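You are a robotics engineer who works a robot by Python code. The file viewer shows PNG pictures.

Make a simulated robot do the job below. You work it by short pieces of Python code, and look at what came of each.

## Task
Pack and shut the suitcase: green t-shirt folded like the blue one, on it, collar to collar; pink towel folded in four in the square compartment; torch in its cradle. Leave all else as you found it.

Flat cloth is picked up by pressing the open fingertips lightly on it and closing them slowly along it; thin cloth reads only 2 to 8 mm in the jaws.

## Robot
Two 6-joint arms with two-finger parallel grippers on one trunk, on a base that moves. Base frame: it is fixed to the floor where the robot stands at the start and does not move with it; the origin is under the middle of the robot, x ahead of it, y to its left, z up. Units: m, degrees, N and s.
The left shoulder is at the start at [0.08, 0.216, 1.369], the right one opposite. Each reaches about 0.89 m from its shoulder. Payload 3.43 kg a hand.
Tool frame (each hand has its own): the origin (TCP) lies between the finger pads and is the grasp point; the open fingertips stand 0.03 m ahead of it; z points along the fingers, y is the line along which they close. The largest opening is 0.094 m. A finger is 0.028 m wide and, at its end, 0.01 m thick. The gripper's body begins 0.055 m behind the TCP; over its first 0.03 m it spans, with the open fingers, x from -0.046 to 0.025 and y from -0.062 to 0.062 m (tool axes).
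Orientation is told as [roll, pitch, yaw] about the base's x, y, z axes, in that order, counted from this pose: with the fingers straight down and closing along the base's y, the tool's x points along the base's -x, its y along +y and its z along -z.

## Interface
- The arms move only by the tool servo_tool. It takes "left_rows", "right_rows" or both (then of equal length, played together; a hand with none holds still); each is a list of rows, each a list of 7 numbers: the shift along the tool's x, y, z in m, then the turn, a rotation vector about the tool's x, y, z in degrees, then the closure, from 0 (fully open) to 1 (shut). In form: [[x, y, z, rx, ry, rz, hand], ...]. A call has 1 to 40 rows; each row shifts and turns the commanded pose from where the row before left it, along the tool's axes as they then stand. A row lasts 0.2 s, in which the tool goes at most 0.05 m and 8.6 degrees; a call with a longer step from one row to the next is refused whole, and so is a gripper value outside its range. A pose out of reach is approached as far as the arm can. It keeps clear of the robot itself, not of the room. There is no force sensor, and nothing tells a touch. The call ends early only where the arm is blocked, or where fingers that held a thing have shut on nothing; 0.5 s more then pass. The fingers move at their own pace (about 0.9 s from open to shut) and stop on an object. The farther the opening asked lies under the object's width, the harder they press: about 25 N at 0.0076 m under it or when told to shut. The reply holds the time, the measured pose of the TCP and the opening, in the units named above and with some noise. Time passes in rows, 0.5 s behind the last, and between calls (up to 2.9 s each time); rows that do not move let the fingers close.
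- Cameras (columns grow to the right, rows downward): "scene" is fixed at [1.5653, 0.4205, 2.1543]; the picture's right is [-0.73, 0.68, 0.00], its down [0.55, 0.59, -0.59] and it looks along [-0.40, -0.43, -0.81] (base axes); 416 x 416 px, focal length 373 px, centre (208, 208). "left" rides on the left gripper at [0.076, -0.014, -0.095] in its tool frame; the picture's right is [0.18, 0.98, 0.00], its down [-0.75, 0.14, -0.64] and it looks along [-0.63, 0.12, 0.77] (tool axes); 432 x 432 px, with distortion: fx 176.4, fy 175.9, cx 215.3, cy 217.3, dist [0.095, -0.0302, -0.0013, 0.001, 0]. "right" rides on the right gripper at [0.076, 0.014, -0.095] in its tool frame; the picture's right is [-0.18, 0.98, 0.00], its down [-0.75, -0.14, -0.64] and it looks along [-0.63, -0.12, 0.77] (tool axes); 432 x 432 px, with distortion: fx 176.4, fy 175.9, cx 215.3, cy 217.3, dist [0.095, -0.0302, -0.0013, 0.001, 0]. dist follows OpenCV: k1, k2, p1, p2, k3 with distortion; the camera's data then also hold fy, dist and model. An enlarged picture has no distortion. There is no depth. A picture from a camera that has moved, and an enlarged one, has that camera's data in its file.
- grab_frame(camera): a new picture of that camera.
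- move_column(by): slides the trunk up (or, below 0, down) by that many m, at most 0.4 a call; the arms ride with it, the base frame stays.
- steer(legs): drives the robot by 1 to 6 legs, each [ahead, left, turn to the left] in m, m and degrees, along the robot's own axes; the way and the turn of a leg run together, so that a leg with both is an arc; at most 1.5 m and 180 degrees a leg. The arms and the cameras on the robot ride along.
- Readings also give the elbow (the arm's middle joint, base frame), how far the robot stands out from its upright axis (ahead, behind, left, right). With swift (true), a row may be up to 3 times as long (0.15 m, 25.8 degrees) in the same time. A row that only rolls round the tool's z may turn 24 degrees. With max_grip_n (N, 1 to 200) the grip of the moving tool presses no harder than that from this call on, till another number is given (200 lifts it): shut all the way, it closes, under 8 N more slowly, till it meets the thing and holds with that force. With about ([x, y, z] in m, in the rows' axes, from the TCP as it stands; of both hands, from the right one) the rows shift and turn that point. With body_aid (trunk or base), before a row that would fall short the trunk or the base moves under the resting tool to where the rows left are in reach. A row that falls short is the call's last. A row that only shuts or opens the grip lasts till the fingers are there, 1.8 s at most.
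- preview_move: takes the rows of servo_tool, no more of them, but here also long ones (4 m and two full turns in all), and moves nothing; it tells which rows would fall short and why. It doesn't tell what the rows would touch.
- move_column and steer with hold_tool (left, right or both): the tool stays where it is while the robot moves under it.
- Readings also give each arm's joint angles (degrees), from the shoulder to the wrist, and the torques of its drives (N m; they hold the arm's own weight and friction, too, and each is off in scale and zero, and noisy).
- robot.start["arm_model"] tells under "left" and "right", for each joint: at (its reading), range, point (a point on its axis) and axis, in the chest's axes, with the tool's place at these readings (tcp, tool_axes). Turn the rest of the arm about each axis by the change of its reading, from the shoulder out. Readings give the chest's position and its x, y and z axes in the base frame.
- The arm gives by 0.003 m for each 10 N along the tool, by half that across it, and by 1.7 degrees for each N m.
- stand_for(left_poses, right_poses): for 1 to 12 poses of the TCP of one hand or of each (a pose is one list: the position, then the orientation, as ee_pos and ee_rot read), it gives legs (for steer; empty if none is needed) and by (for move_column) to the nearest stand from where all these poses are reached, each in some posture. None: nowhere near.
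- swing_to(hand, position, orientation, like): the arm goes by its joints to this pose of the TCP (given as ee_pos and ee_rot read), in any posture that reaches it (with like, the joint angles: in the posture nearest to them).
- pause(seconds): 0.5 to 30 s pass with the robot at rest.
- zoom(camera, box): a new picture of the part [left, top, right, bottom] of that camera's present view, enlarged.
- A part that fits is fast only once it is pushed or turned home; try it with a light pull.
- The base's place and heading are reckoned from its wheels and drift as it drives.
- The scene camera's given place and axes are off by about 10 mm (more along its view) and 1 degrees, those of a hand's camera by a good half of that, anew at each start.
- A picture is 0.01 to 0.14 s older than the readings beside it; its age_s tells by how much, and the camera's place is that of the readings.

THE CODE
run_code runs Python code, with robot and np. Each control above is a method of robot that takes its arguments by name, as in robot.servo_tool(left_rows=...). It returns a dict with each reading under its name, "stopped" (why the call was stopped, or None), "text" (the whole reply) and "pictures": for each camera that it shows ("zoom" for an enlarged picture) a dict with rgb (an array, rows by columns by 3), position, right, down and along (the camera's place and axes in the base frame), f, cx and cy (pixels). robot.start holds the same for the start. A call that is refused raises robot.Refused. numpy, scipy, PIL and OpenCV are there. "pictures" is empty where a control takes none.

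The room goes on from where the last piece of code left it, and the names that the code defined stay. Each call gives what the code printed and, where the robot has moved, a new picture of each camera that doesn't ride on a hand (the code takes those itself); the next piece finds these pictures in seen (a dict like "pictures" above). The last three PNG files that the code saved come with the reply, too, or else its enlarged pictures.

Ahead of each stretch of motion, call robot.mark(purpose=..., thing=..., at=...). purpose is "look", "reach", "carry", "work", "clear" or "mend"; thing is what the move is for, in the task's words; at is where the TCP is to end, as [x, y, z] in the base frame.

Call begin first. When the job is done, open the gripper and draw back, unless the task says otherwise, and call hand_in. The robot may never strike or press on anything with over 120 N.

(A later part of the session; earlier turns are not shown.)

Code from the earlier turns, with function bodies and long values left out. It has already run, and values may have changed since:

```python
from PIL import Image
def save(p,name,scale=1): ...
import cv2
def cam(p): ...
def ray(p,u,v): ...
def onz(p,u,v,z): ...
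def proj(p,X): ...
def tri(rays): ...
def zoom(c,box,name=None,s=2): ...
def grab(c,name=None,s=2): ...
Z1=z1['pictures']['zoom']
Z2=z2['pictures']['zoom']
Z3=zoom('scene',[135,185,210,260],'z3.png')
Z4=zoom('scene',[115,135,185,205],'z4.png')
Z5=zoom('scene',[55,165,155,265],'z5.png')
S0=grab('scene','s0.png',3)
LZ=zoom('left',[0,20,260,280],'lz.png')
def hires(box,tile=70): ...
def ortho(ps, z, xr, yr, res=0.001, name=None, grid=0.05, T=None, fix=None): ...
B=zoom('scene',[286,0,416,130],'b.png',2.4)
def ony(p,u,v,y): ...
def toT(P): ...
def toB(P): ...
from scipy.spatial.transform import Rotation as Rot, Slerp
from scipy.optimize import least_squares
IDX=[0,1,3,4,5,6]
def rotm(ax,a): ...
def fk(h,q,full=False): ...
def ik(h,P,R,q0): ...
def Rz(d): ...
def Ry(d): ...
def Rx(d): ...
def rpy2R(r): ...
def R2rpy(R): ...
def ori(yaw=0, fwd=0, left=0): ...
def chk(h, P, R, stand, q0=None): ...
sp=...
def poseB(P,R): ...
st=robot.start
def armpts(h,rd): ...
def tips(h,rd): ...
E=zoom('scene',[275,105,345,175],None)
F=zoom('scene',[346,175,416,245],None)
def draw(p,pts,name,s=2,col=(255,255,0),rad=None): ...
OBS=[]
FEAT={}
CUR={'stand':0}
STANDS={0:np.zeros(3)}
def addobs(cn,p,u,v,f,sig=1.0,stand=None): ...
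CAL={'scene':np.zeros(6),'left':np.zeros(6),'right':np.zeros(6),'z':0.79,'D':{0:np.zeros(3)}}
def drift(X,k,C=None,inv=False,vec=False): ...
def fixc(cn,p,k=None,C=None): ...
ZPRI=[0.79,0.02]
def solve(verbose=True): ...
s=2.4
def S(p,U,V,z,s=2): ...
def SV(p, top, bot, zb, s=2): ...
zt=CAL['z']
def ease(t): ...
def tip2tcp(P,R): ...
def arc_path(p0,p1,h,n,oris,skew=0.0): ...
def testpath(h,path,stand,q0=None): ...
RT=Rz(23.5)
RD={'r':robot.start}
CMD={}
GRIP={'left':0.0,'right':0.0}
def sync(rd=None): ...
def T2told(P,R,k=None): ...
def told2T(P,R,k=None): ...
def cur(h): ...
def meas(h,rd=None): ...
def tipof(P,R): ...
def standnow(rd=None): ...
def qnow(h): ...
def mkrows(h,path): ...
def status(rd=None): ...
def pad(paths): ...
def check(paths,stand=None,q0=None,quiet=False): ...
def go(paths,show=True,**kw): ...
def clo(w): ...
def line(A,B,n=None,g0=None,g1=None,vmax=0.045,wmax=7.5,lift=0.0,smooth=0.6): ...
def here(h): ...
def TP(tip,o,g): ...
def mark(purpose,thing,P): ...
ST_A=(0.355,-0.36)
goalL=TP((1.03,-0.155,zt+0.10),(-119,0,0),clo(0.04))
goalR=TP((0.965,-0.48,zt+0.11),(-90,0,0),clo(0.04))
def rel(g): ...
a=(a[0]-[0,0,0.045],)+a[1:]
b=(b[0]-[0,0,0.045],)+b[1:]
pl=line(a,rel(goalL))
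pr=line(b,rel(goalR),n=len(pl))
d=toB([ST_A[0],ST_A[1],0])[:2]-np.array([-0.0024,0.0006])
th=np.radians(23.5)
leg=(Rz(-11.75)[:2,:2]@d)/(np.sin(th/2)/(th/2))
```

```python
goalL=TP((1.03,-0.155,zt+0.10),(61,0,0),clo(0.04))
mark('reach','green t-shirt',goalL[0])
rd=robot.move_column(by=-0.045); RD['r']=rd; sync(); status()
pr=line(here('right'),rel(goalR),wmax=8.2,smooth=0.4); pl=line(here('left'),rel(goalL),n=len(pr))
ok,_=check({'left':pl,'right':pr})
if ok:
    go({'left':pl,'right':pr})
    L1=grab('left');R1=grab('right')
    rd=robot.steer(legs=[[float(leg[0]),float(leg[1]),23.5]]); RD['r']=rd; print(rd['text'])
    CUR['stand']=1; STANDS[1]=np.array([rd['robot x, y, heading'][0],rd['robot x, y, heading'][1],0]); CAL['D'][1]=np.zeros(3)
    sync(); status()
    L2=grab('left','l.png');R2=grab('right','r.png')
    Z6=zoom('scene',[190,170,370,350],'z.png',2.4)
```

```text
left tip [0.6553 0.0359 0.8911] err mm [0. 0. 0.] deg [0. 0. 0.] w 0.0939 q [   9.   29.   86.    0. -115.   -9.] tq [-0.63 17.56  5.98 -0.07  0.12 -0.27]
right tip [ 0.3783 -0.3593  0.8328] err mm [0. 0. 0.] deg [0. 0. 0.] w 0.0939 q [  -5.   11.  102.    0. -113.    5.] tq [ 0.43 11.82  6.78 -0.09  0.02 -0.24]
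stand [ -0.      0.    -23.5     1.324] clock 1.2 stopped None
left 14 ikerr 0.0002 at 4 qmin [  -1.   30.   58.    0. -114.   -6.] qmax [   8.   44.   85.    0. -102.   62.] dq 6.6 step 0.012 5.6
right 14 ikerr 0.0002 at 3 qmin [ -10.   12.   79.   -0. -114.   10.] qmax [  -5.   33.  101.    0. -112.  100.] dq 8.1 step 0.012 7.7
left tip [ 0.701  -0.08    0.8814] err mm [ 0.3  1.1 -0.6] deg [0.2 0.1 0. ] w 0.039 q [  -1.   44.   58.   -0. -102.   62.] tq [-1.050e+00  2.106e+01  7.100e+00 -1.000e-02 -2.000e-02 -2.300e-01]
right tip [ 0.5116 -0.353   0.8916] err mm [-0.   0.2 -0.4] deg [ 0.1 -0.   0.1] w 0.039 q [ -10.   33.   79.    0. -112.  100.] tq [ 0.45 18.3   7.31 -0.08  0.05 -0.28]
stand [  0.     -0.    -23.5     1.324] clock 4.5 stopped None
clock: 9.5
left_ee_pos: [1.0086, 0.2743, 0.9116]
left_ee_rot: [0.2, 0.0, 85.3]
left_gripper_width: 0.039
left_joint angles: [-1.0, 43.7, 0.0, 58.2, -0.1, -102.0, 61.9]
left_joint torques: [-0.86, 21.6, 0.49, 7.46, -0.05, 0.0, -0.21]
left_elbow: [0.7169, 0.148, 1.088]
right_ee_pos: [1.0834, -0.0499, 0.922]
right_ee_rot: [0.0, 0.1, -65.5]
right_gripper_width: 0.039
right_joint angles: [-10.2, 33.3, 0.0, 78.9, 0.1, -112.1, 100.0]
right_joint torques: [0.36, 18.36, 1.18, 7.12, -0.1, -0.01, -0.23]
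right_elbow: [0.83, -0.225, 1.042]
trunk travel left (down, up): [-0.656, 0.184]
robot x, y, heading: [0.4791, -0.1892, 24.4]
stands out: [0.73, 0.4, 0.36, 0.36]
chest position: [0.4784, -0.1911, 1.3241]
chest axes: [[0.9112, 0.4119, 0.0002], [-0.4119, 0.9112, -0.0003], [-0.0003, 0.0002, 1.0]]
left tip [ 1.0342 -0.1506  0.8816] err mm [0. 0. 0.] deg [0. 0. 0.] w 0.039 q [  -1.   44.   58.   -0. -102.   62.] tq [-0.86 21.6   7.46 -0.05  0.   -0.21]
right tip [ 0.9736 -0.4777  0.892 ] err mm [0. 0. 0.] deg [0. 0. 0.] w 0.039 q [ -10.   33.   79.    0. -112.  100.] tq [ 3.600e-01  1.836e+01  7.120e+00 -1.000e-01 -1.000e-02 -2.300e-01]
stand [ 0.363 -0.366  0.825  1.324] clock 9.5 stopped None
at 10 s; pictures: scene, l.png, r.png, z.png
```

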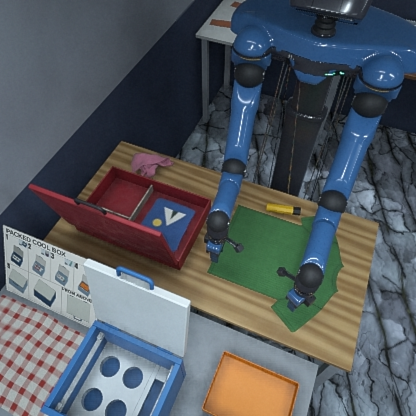

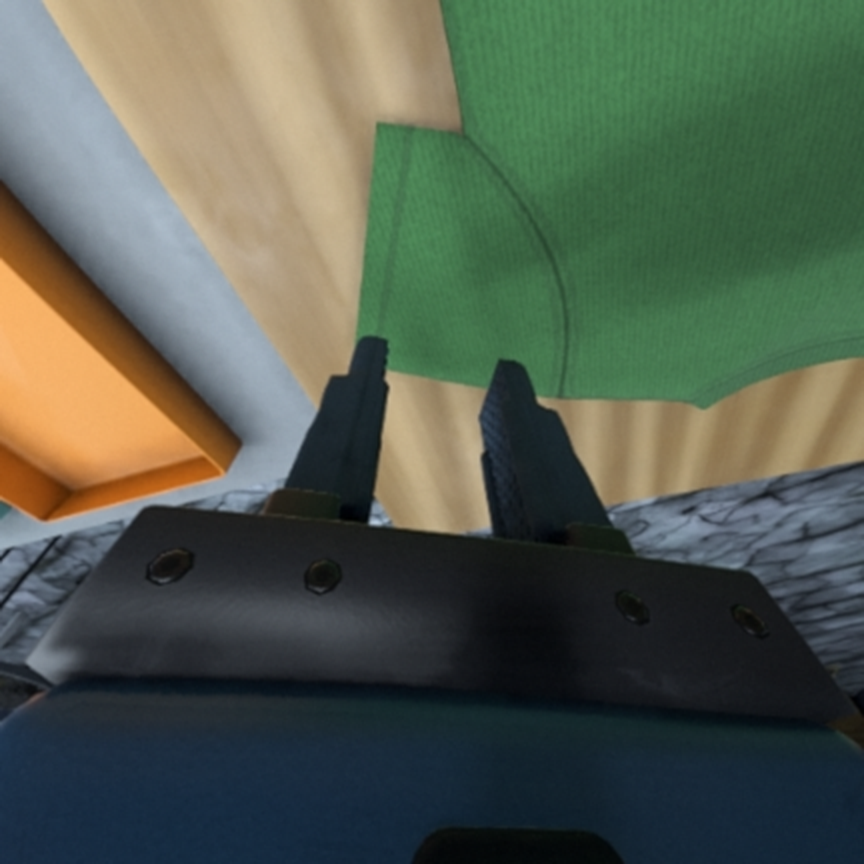

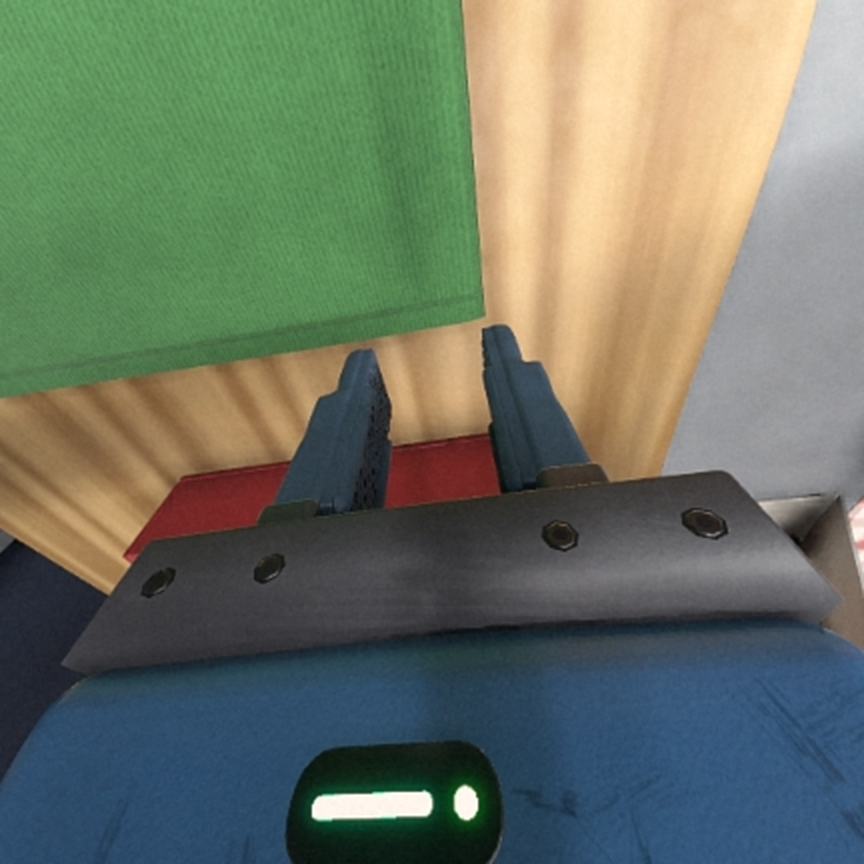

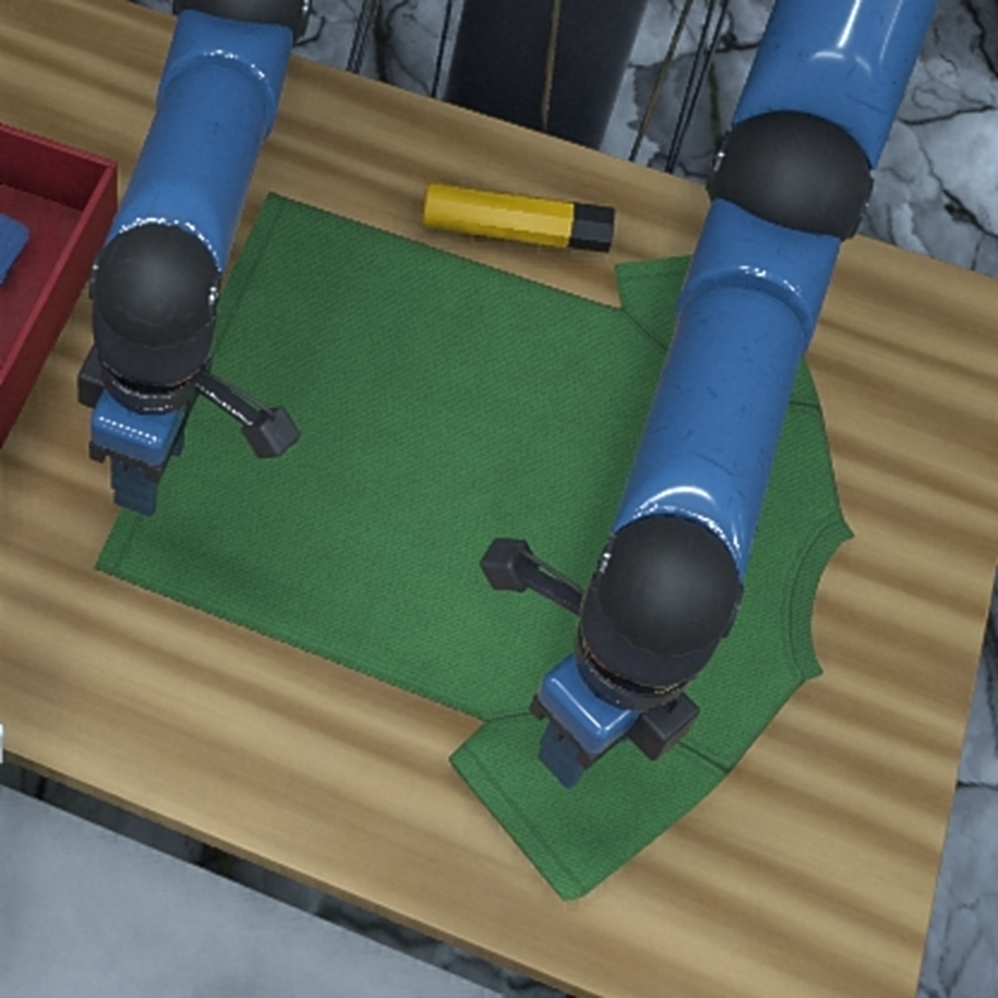

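```python
rdA=RD['r']
G1=zoom('scene',[192,215,252,275]);G2=zoom('scene',[274,258,334,318])
i1=draw(fixc('scene',G1),[armpts('right',rdA)[4]]+tips('right',rdA),None,2);i2=draw(fixc('scene',G2),[armpts('left',rdA)[4]]+tips('left',rdA),None,2)
Image.fromarray(np.concatenate([i1,i2],1)).save('g.png')
LZ2=zoom('left',[160,30,380,250]);RZ2=zoom('right',[150,90,290,230])
i1=draw(fixc('left',LZ2),[FEAT[k][0] for k in FEAT]+tips('left',rdA),None,2);i2=draw(fixc('right',RZ2),[FEAT[k][0] for k in FEAT]+tips('right',rdA),None,2)
Image.fromarray(np.concatenate([i1,i2],1)).save('h.png')
i1=draw(fixc('left',L1,0),[FEAT[k][0] for k in FEAT],None,2);i2=draw(fixc('right',R1,0),[FEAT[k][0] for k in FEAT],None,2)
Image.fromarray(np.concatenate([i1,i2],1)).save('i.png')
```

```text
at 10 s; pictures: g.png, h.png, i.png
```

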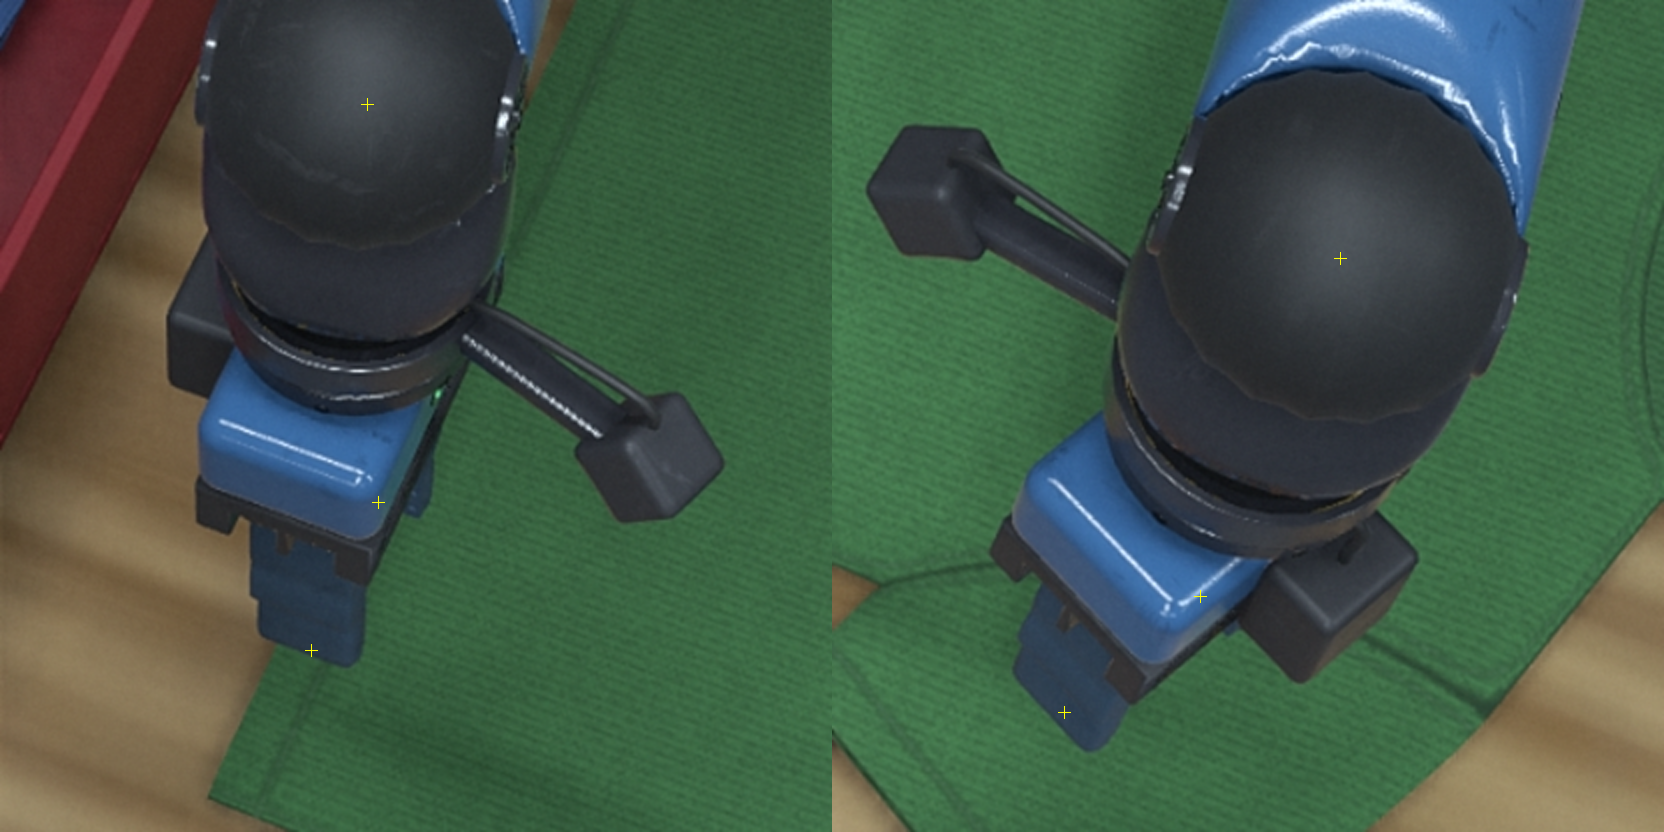

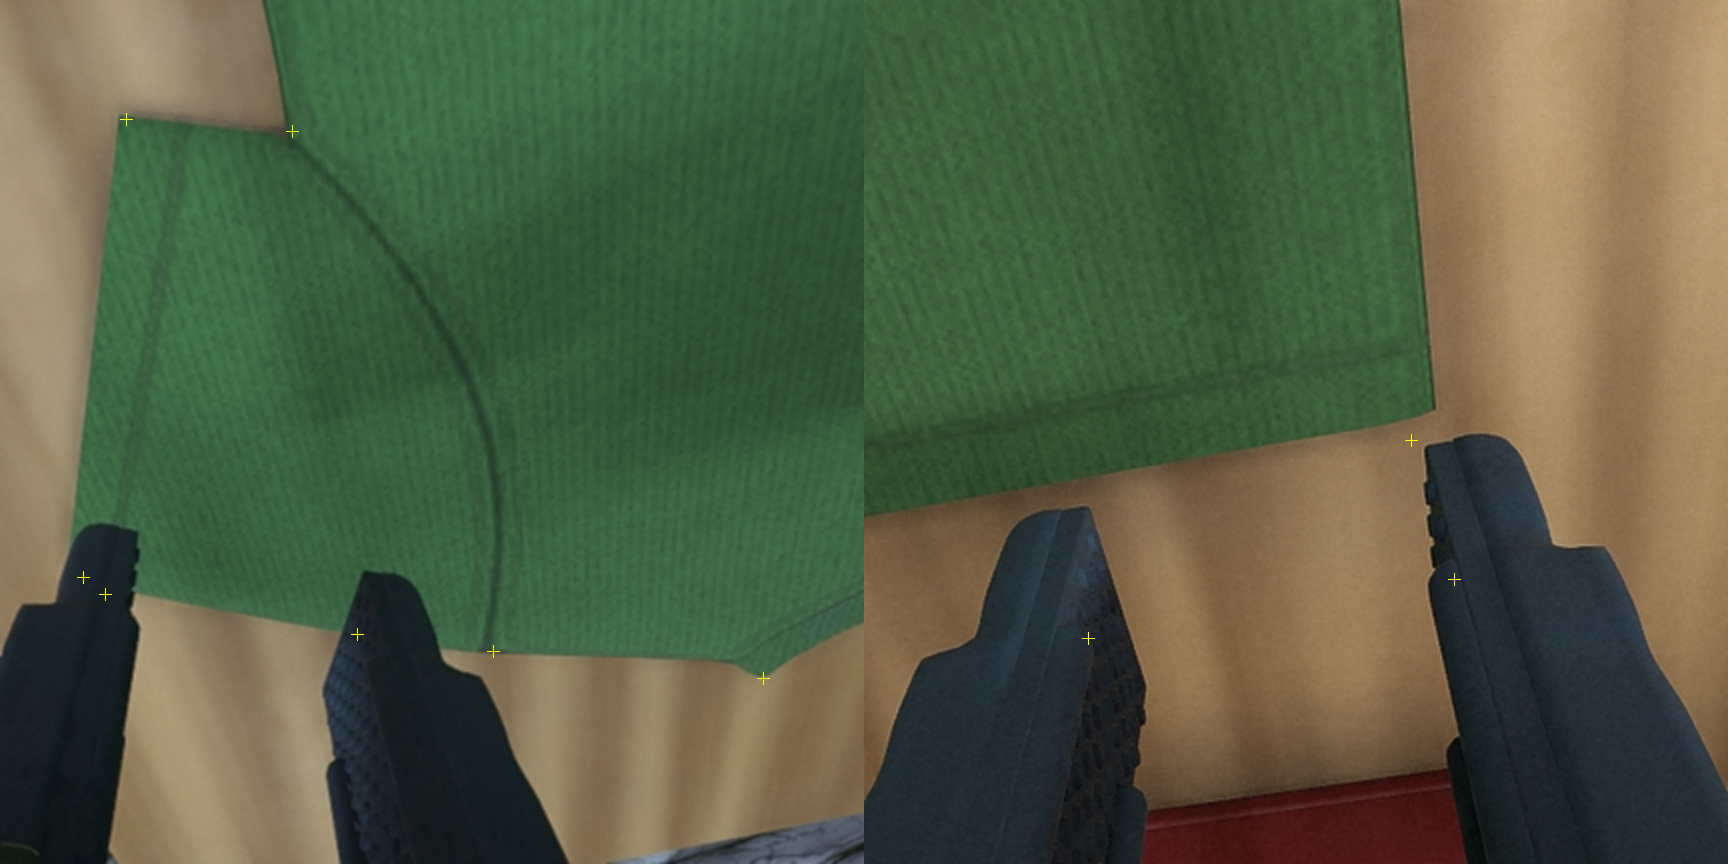

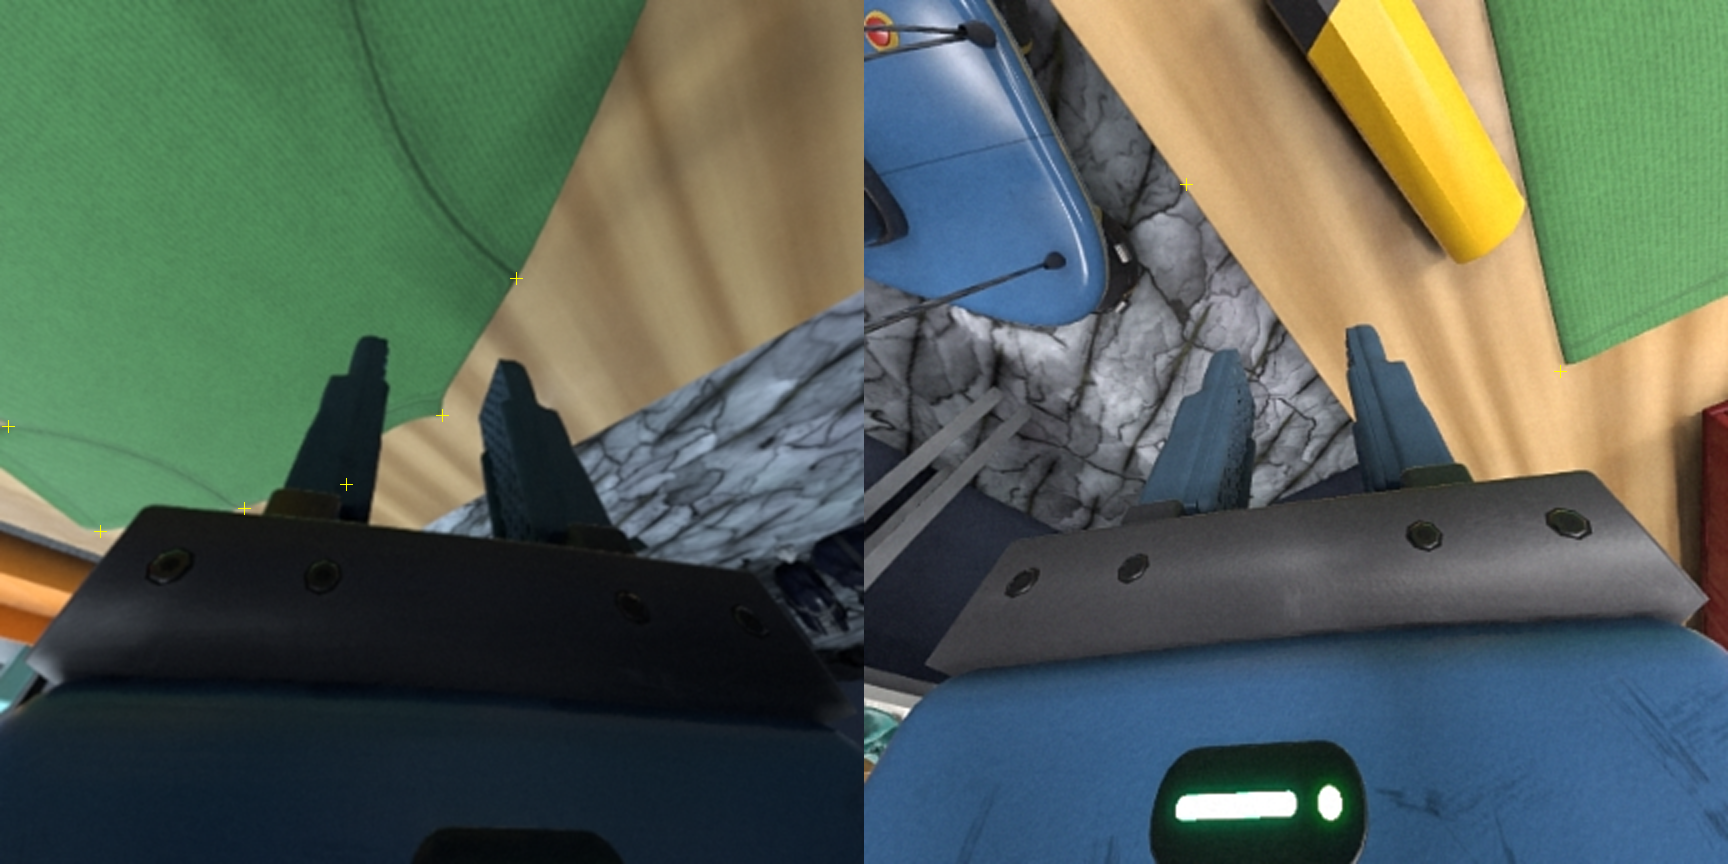

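```python
def toolpt(h,rd,x): return np.array(rd[h+'_ee_pos'])+rpy2R(rd[h+'_ee_rot'])@np.array(x)
for X,(u,v) in [((.014,.0195,.03),(364,572)),((-.014,.0195,.03),(323,689)),((.014,-.0195,.03),(138,531))]: addobs('left',LZ2,u/2,v/2,toolpt('left',rdA,X),2.0)
for X,(u,v) in [((.014,-.0195,.03),(223,507)),((-.014,-.0195,.03),(281,686)),((.014,.0195,.03),(562,446))]: addobs('right',RZ2,u/2,v/2,toolpt('right',rdA,X),3.0)
for k,(u,v) in {'slInF':(119,116),'pitF':(290,135),'seamF':(488,653),'colF':(765,680)}.items(): addobs('left',LZ2,u/2,v/2,k,1.5)
addobs('right',RZ2,571/2,409/2,'hemF',2.0)
for k,(u,v) in {'seamN':(516,279),'colN':(441,416)}.items(): addobs('left',L1,u/2,v/2,k,1.0,stand=0)
addobs('right',R1,(1566-864)/2,364/2,'hemN',1.0,stand=0)
addobs('scene',G1,361/2,88/2,armpts('right',rdA)[4],3.0); addobs('scene',G1,306/2,652/2,toolpt('right',rdA,(0,.0275,.03)),2.5)
addobs('scene',G2,(1340-832)/2,249/2,armpts('left',rdA)[4],3.0); addobs('scene',G2,(1054-832)/2,714/2,toolpt('left',rdA,(0,-.0275,.03)),2.5)
solve(); zt=CAL['z']
for k in FEAT: print(k,toT(FEAT[k][0]).round(4))
status()
_=ortho([fixc('scene',Z6)],zt+.002,(0.45,1.2),(-0.7,0.12),0.0008,'o.png',T=toB)
```

```text
scene [-1.  -2.3  6.7] [-0.8   0.14  0.07]
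left [-2.7 -0.7  7.6] [-0.27  0.04  0.05]
right [-0.7  2.5  6.8] [-0.16  0.06  0.01]
z 0.7821 +- 0.0017 D {0: array([0., 0., 0.]), 1: array([-2.9, -0.1, -0.1])}
big [('scene', 0, 'known', array([-0.5, -2.1])), ('scene', 0, 'known', array([ 2.4, -2.4]))] rms 0.64
hemF [ 1.0016 -0.5046  0.7841]
hemN [ 0.6366 -0.5076  0.7841]
pitN [ 0.6318 -0.2157  0.7841]
slInN [ 0.5955 -0.2318  0.7841]
slOutN [ 0.5322 -0.1301  0.7841]
seamN [ 0.6605 -0.0543  0.7841]
colN [ 0.756  -0.0083  0.7841]
colF [ 0.8704 -0.007   0.7841]
seamF [ 0.9666 -0.0505  0.7841]
slOutF [ 1.0933 -0.1224  0.7841]
slInF [ 1.0348 -0.2273  0.7841]
pitF [ 0.9988 -0.2124  0.7841]
left tip [ 1.0319 -0.1509  0.8816] err mm [0. 0. 0.] deg [0. 0. 0.] w 0.039 q [  -1.   44.   58.   -0. -102.   62.] tq [-0.86 21.6   7.46 -0.05  0.   -0.21]
right tip [ 0.9707 -0.4779  0.892 ] err mm [0. 0. 0.] deg [0. 0. 0.] w 0.039 q [ -10.   33.   79.    0. -112.  100.] tq [ 3.600e-01  1.836e+01  7.120e+00 -1.000e-01 -1.000e-02 -2.300e-01]
stand [ 0.36  -0.365  0.704  1.324] clock 9.5 stopped None
at 10 s; pictures: o.png
```

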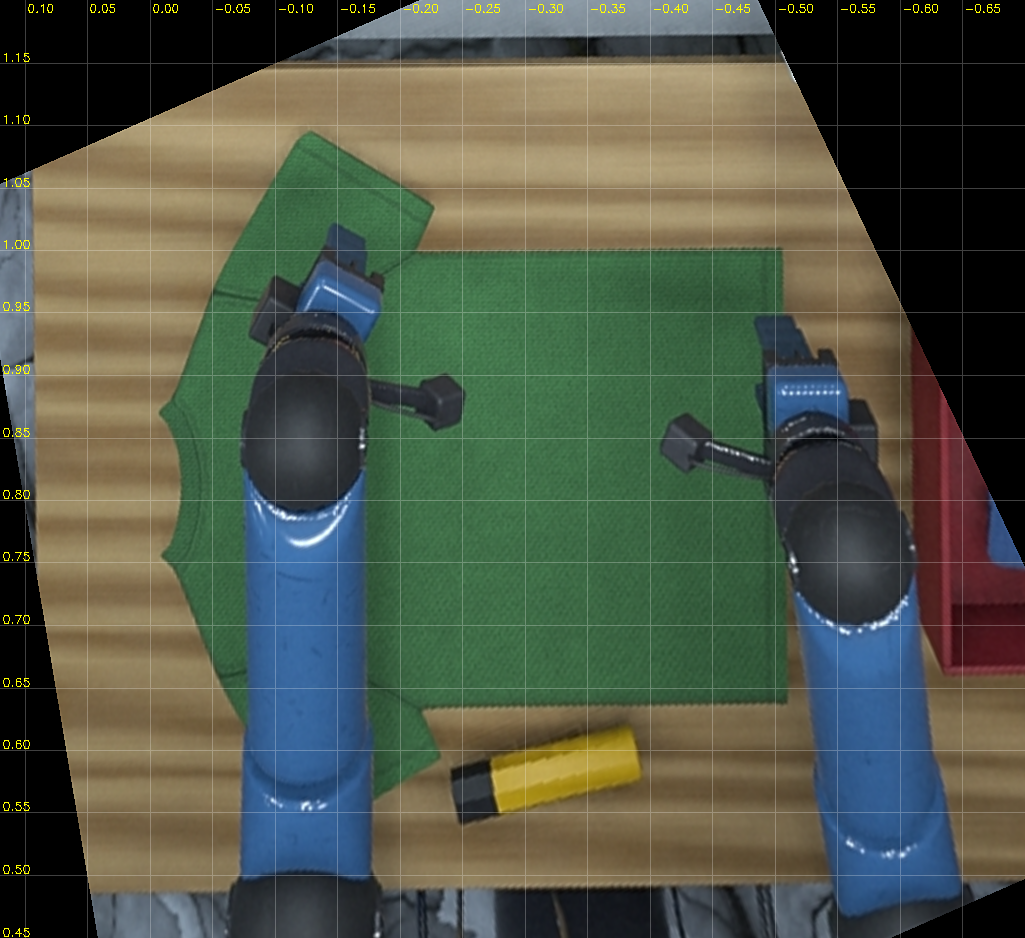

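```python
nF=np.array([0.873,-0.487,0]); cuff=toT(FEAT['slOutF'][0])*0.58+toT(FEAT['slInF'][0])*0.42
gL=cuff-0.0245*nF; gR=np.array([0.977,-0.487,0.0])
def at(p,z): return np.array([p[0],p[1],z])
pl=line(here('left'),TP(at(gL,0.786),(61,0,0),GRIP['left']),n=7); pr=line(here('right'),TP(at(gR,0.786),(-90,0,0),GRIP['right']),n=7)
ok,Q=check({'left':pl,'right':pr}); print(Q['left'].round(1))
print(robot.preview_move(left_rows=mkrows('left',pl)[0],right_rows=mkrows('right',pr)[0])['text'])
for j4 in (2,10,15,20,25,30,40):
    P,R,pts,_=fk('left',[0,40,j4,0,-60,0],True); print(j4,np.linalg.norm(pts[4]-pts[1]).round(4))
```

```text
left 7 ikerr 0.0002 at 0 qmin [  -1.   44.   22.   -0. -100.   62.] qmax [ -1.  53.  56.   0. -75.  62.] dq 7.4 step 0.018 0.1
right 7 ikerr 0.0002 at 6 qmin [ -10.   32.   62.   -0. -111.  100.] qmax [ -9.  33.  78.   0. -94. 100.] dq 3.3 step 0.02 0.2
[[-1.000e+00  4.390e+01  5.620e+01 -1.000e-01 -1.002e+02  6.190e+01]
 [-1.000e+00  4.430e+01  5.300e+01 -1.000e-01 -9.740e+01  6.190e+01]
 [-1.100e+00  4.500e+01  4.860e+01 -1.000e-01 -9.370e+01  6.180e+01]
 [-1.200e+00  4.620e+01  4.310e+01 -0.000e+00 -8.940e+01  6.170e+01]
 [-1.200e+00  4.800e+01  3.660e+01 -0.000e+00 -8.470e+01  6.170e+01]
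 [-1.200e+00  5.040e+01  2.940e+01 -0.000e+00 -7.980e+01  6.160e+01]
 [-1.300e+00  5.330e+01  2.190e+01  0.000e+00 -7.530e+01  6.160e+01]]
every row is in reach
2 0.6812
10 0.6839
15 0.6839
20 0.6826
25 0.68
30 0.6761
40 0.6645
at 10 s; pictures: scene
```

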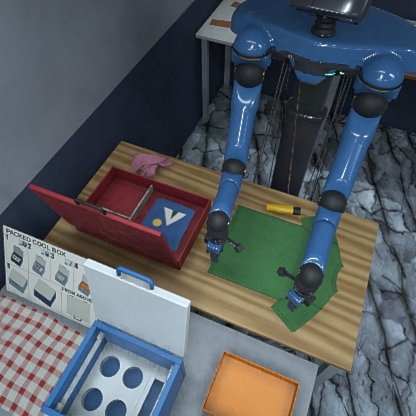

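```python
np.set_printoptions(suppress=True,linewidth=200)
cuff=toT(FEAT['slOutF'][0])*0.52+toT(FEAT['slInF'][0])*0.48; gL=cuff-0.0245*nF
oL=(61,3*0.487,3*0.873); oR=(-90,0,0)
def descend(h,tip,o,g=None,n=6,slow=0.008):
    g=GRIP[h] if g is None else g
    A=here(h); Bp=TP(np.array(tip)+[0,0,slow],o,g)
    return line(A,Bp,n=n)+[TP(np.array(tip)+[0,0,slow*0.4],o,g),TP(tip,o,g)]
paths={'left':descend('left',at(gL,0.783),oL,n=5),'right':descend('right',at(gR,0.783),oR,n=5)}
ok,Q=check(paths)
mark('reach','green t-shirt',at(gL,0.813))
if ok:
    go(paths)
    LZ3=zoom('left',[150,110,290,250]);RZ3=zoom('right',[150,110,290,250])
    def side(ps,name,s=2): Image.fromarray(np.concatenate([cv2.resize(np.asarray(p['rgb']).astype(np.uint8),(432*s,432*s),interpolation=cv2.INTER_CUBIC) for p in ps],1)).save(name)
    side([LZ3,RZ3],'h.png')
```

```text
left 7 ikerr 0.0002 at 5 qmin [ -3.  44.  31.  -3. -99.  62.] qmax [ -1.  48.  56.  -0. -78.  64.] dq 6.4 step 0.024 0.8
right 7 ikerr 0.0001 at 5 qmin [ -10.   32.   61.   -0. -110.  100.] qmax [ -9.  33.  77.   0. -93. 100.] dq 4.4 step 0.026 0.2
left tip [ 1.0445 -0.161   0.7835] err mm [ 0.7 -0.1  0.5] deg [-0.3  0.1  0.2] w 0.039 q [ -3.  48.  31.  -2. -78.  64.] tq [-0.65 21.96  7.   -0.08 -0.03 -0.23]
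right tip [ 0.9774 -0.4874  0.7833] err mm [ 0.5 -0.4  0.3] deg [ 0.1  0.2 -0.1] w 0.039 q [ -9.  32.  61.   0. -94. 100.] tq [ 0.27 17.66  7.2  -0.11 -0.03 -0.21]
stand [ 0.36  -0.365  0.704  1.324] clock 11.3 stopped None
at 11 s; pictures: scene, h.png
```

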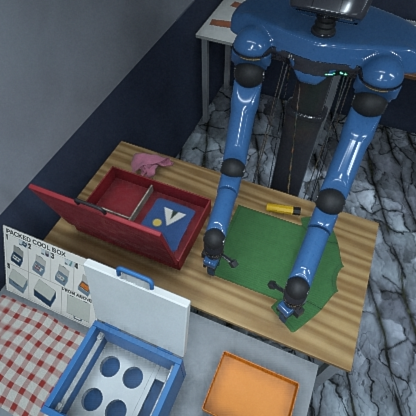

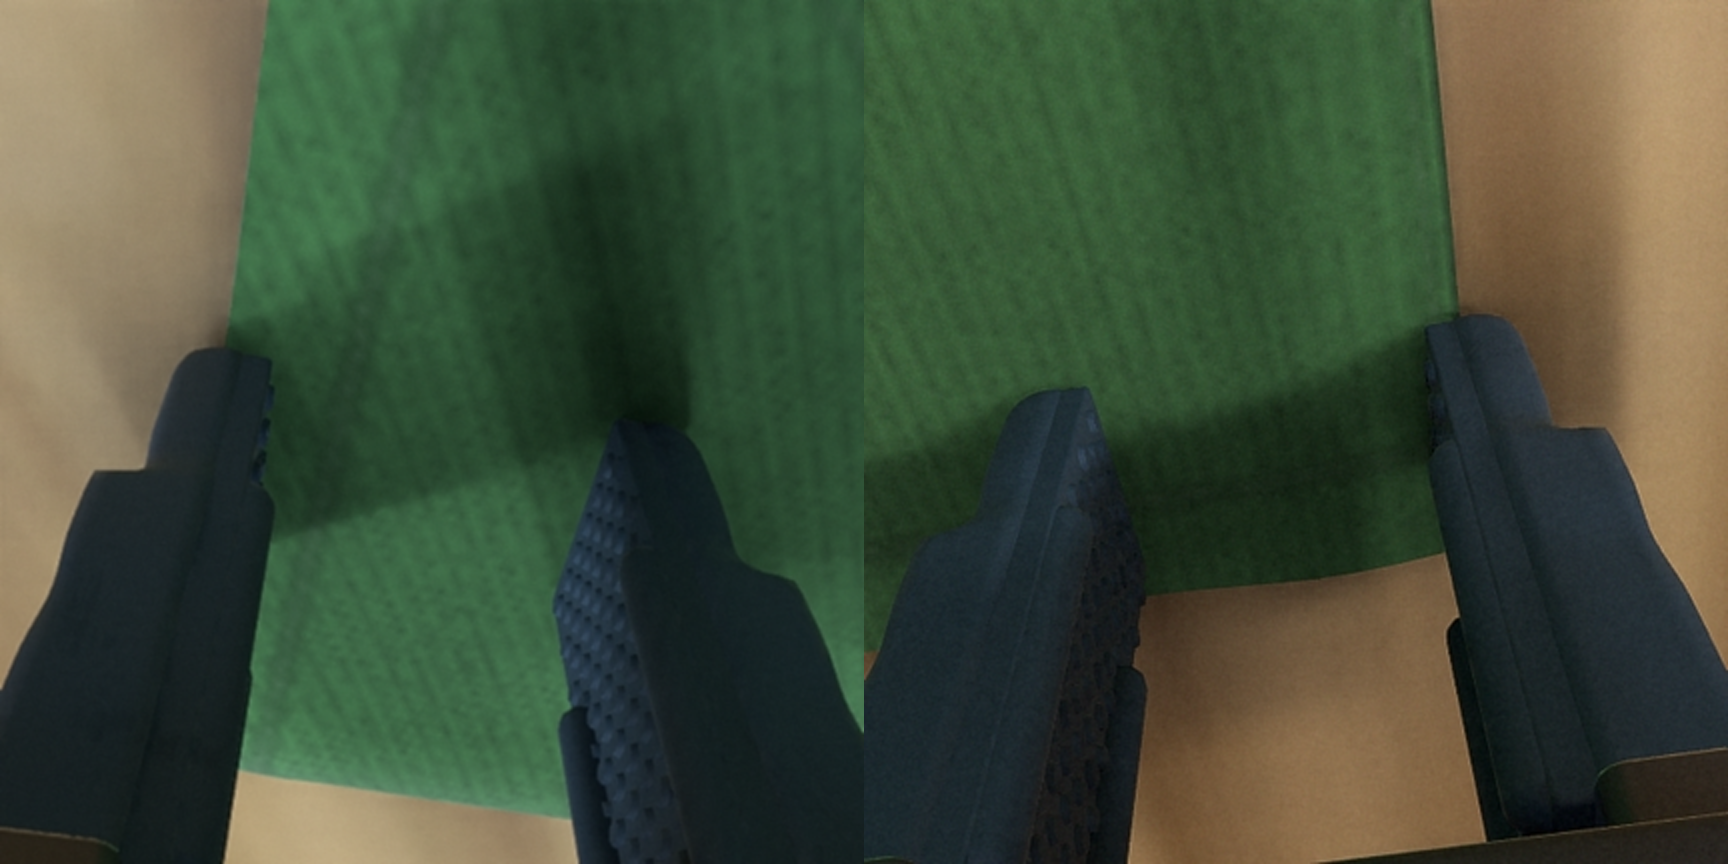

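```python
def load(h,rd=None):
    # rough upward force on the tool from shoulder and elbow torques
    rd=rd or RD['r']; q=np.array(rd[h+'_joint angles'])[IDX]; tq=np.array(rd[h+'_joint torques'])[IDX]
    P,R,pts,axs=fk(h,q,True); e=np.cross(axs[1],[0,0,1.]); e/=np.linalg.norm(e); e=-e if (pts[4]-pts[1])@e<0 and False else e
    e=np.cross([0,0,1.],axs[1]); e/=np.linalg.norm(e)
    re=(pts[2]-pts[1])@e; rw=(pts[4]-pts[2])@e; rt=(P-pts[4])@e
    a={'left':50.3,'right':48.3}[h]; p4=23.2*rw+6*rt; p2=a*re+p4
    return round((p2-tq[1])/(re+rw+rt),1),round((p4-tq[2])/(rw+rt),1)
print([load(h,r_) for r_ in (st,rdA,RD['r']) for h in ('left','right')])
go({'left':[TP(at(gL,0.7805),oL,GRIP['left'])],'right':[TP(at(gR,0.7805),oR,GRIP['right'])]})
print(load('left'),load('right'))
```

```text
[(np.float64(-0.4), np.float64(0.8)), (np.float64(0.1), np.float64(0.8)), (np.float64(-0.5), np.float64(-0.2)), (np.float64(-0.2), np.float64(0.1)), (np.float64(0.1), np.float64(0.4)), (np.float64(1.0), np.float64(0.6))]
left tip [ 1.0443 -0.1611  0.7827] err mm [ 0.4 -0.1  2.2] deg [-0.3 -0.1  0.2] w 0.039 q [ -3.  49.  30.  -2. -78.  64.] tq [-0.57 20.93  5.69  0.07  0.3  -0.21]
right tip [ 0.9775 -0.4874  0.7827] err mm [ 0.6 -0.4  2.2] deg [ 0.   0.1 -0.1] w 0.039 q [ -9.  32.  61.   0. -93. 100.] tq [ 0.27 17.09  5.79 -0.07  0.1  -0.26]
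stand [ 0.359 -0.365  0.704  1.324] clock 11.9 stopped None
(np.float64(1.9), np.float64(4.6)) (np.float64(2.2), np.float64(5.1))
at 12 s; pictures: scene
```

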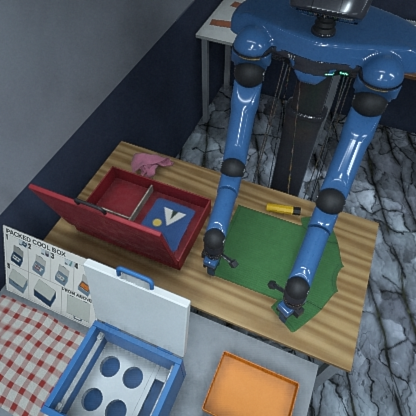

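```python
ZC=0.7827
def pinch(h,inward,n=6,shift=None,w0=None,dz=0.0):
    P,R,g=here(h); w0=(1-g)*0.094 if w0 is None else w0
    shift=(w0-0.004)/2 if shift is None else shift
    out=[]
    for i in range(1,n+3):
        t=min(1,i/n); s=min(1,max(0,(i-1)/n*w0/(w0-0.004)))
        out.append((P+np.array(inward)*shift*s+np.array([0,0,dz*s]),R,g+(1-g)*t))
    return out
mark('work','green t-shirt',at(gL,0.813))
go({'left':pinch('left',-nF),'right':pinch('right',[-1,0,0])})
LZ3=zoom('left',[110,60,330,280]);RZ3=zoom('right',[110,60,330,280]);side([LZ3,RZ3],'h.png')
```

```text
left tip [ 1.0294 -0.1533  0.7829] err mm [ 1.1 -1.1  2.4] deg [-0.1 -0.3  0.1] w 0.0066 q [ -2.  42.  42.  -2. -83.  63.] tq [-1.34 17.97  5.48 -0.2  -0.28 -0.2 ]
right tip [ 0.9608 -0.4871  0.7828] err mm [ 1.7 -0.1  2.3] deg [ 0.  -0.3  0.1] w 0.0042 q [-10.  29.  67.   0. -95. 100.] tq [ 0.83 15.08  5.4  -0.1  -0.38 -0.22]
stand [ 0.36  -0.366  0.704  1.324] clock 14.0 stopped None
at 14 s; pictures: scene, h.png
```

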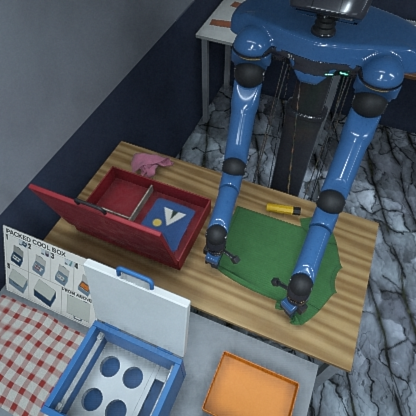

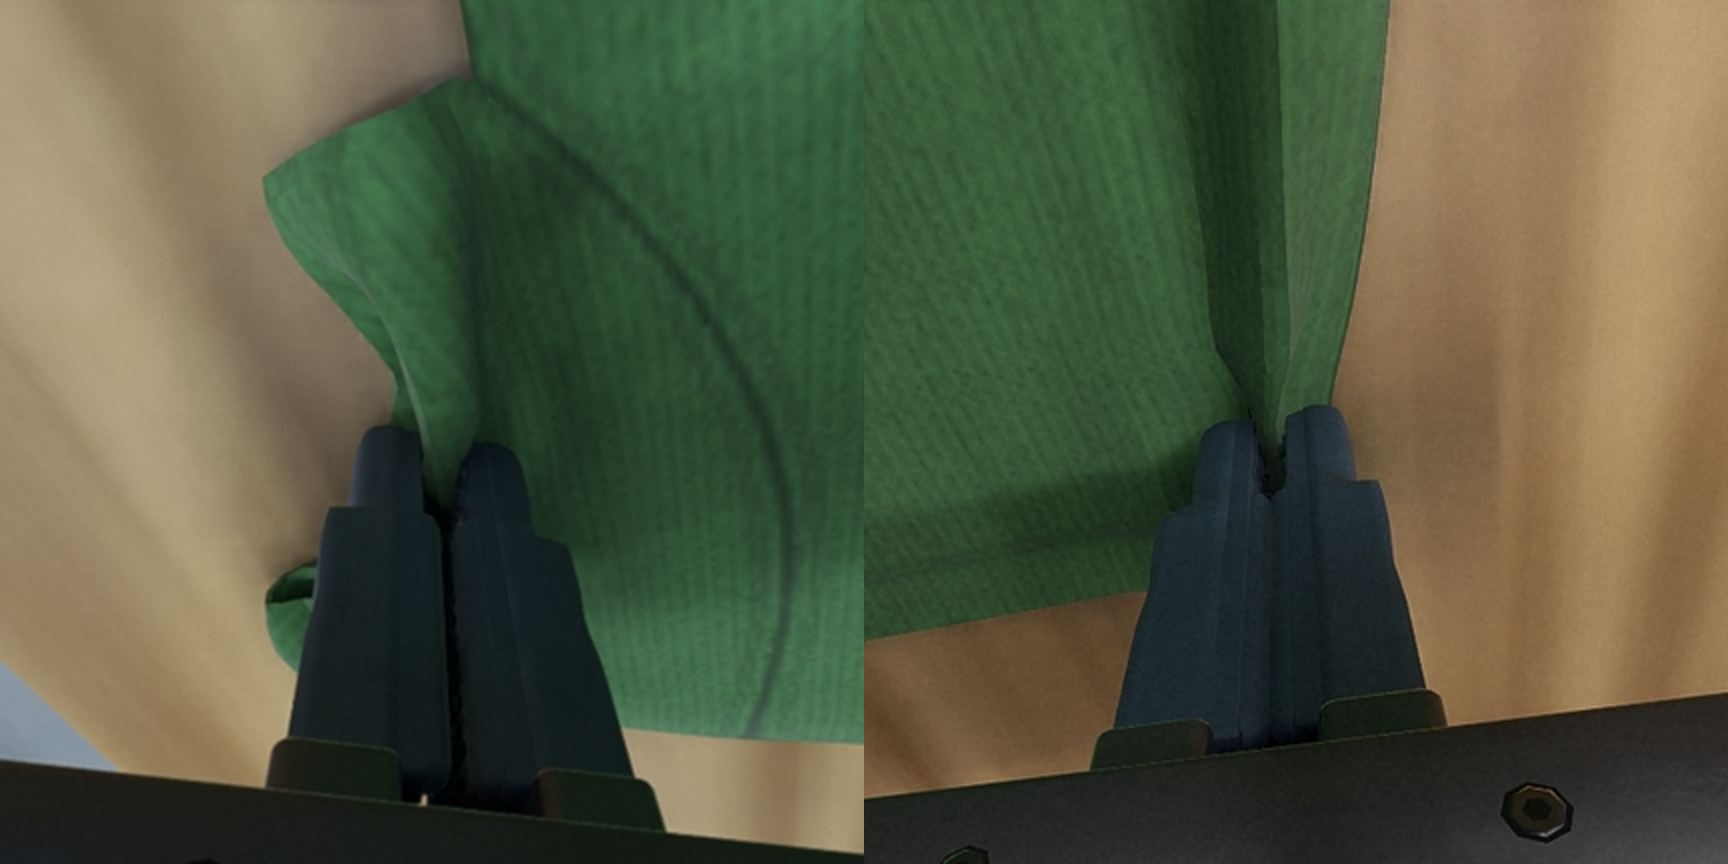

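```python
def flip(h,p1,hh,n,o0,o1,skew=0.1,p0=None):
    P,R,g=here(h); p0=tipof(P,R) if p0 is None else np.array(p0)
    return [(a,b,1.0) for a,b in arc_path(p0,p1,hh,n,(o0,o1),skew)]
paths={'left':flip('left',(0.795,-0.153,ZC+0.03),0.115,15,oL,(119,38,0),0.05),'right':flip('right',(0.868,-0.487,ZC+0.028),0.055,15,oR,(-90,38,0),0.15)}
ok,Q=check(paths)
print([tipof(p[0],p[1]).round(3) for p in paths['right']])
mark('work','green t-shirt',paths['left'][-1][0])
if ok:
    go(paths)
    Z7=zoom('scene',[190,170,370,350],'z.png',2.4)
    side([grab('left'),grab('right')],'h.png')
```

```text
left 15 ikerr 0.0 at 2 qmin [  -2.  -23.   48.   -3. -107.   64.] qmax [ -2.  40. 130.  -1. -63. 120.] dq 11.4 step 0.035 6.0
right 15 ikerr 0.0001 at 0 qmin [-18.  -9.  70. -12. -99. 100.] qmax [-10.  27. 115.  -0. -67. 109.] dq 6.8 step 0.019 3.3
[array([ 0.959, -0.487,  0.787]), array([ 0.957, -0.487,  0.795]), array([ 0.952, -0.487,  0.807]), array([ 0.944, -0.487,  0.819]), array([ 0.933, -0.487,  0.832]), array([ 0.92 , -0.487,  0.844]), array([ 0.906, -0.487,  0.852]), array([ 0.894, -0.487,  0.857]), array([ 0.884, -0.487,  0.856]), array([ 0.877, -0.487,  0.851]), array([ 0.873, -0.487,  0.843]), array([ 0.87 , -0.487,  0.834]), array([ 0.869, -0.487,  0.825]), array([ 0.868, -0.487,  0.817]), array([ 0.868, -0.487,  0.811])]
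left tip [ 0.7954 -0.1532  0.813 ] err mm [ 0.3 -0.1  0.3] deg [-0.  -0.3 -0.2] w 0.0036 q [ -2. -23. 123.  -0. -62. 120.] tq [-0.83  4.23  7.67  0.06  0.74 -0.19]
right tip [ 0.8683 -0.4873  0.8103] err mm [ 0.3 -0.3 -0.4] deg [ 0.2 -0.  -0.1] w 0.0039 q [-18.  -9. 112. -12. -67. 110.] tq [ 0.56  7.07  7.64 -0.38  0.75 -0.18]
stand [ 0.36  -0.365  0.704  1.324] clock 17.8 stopped None
at 19 s; pictures: scene, z.png, h.png
```

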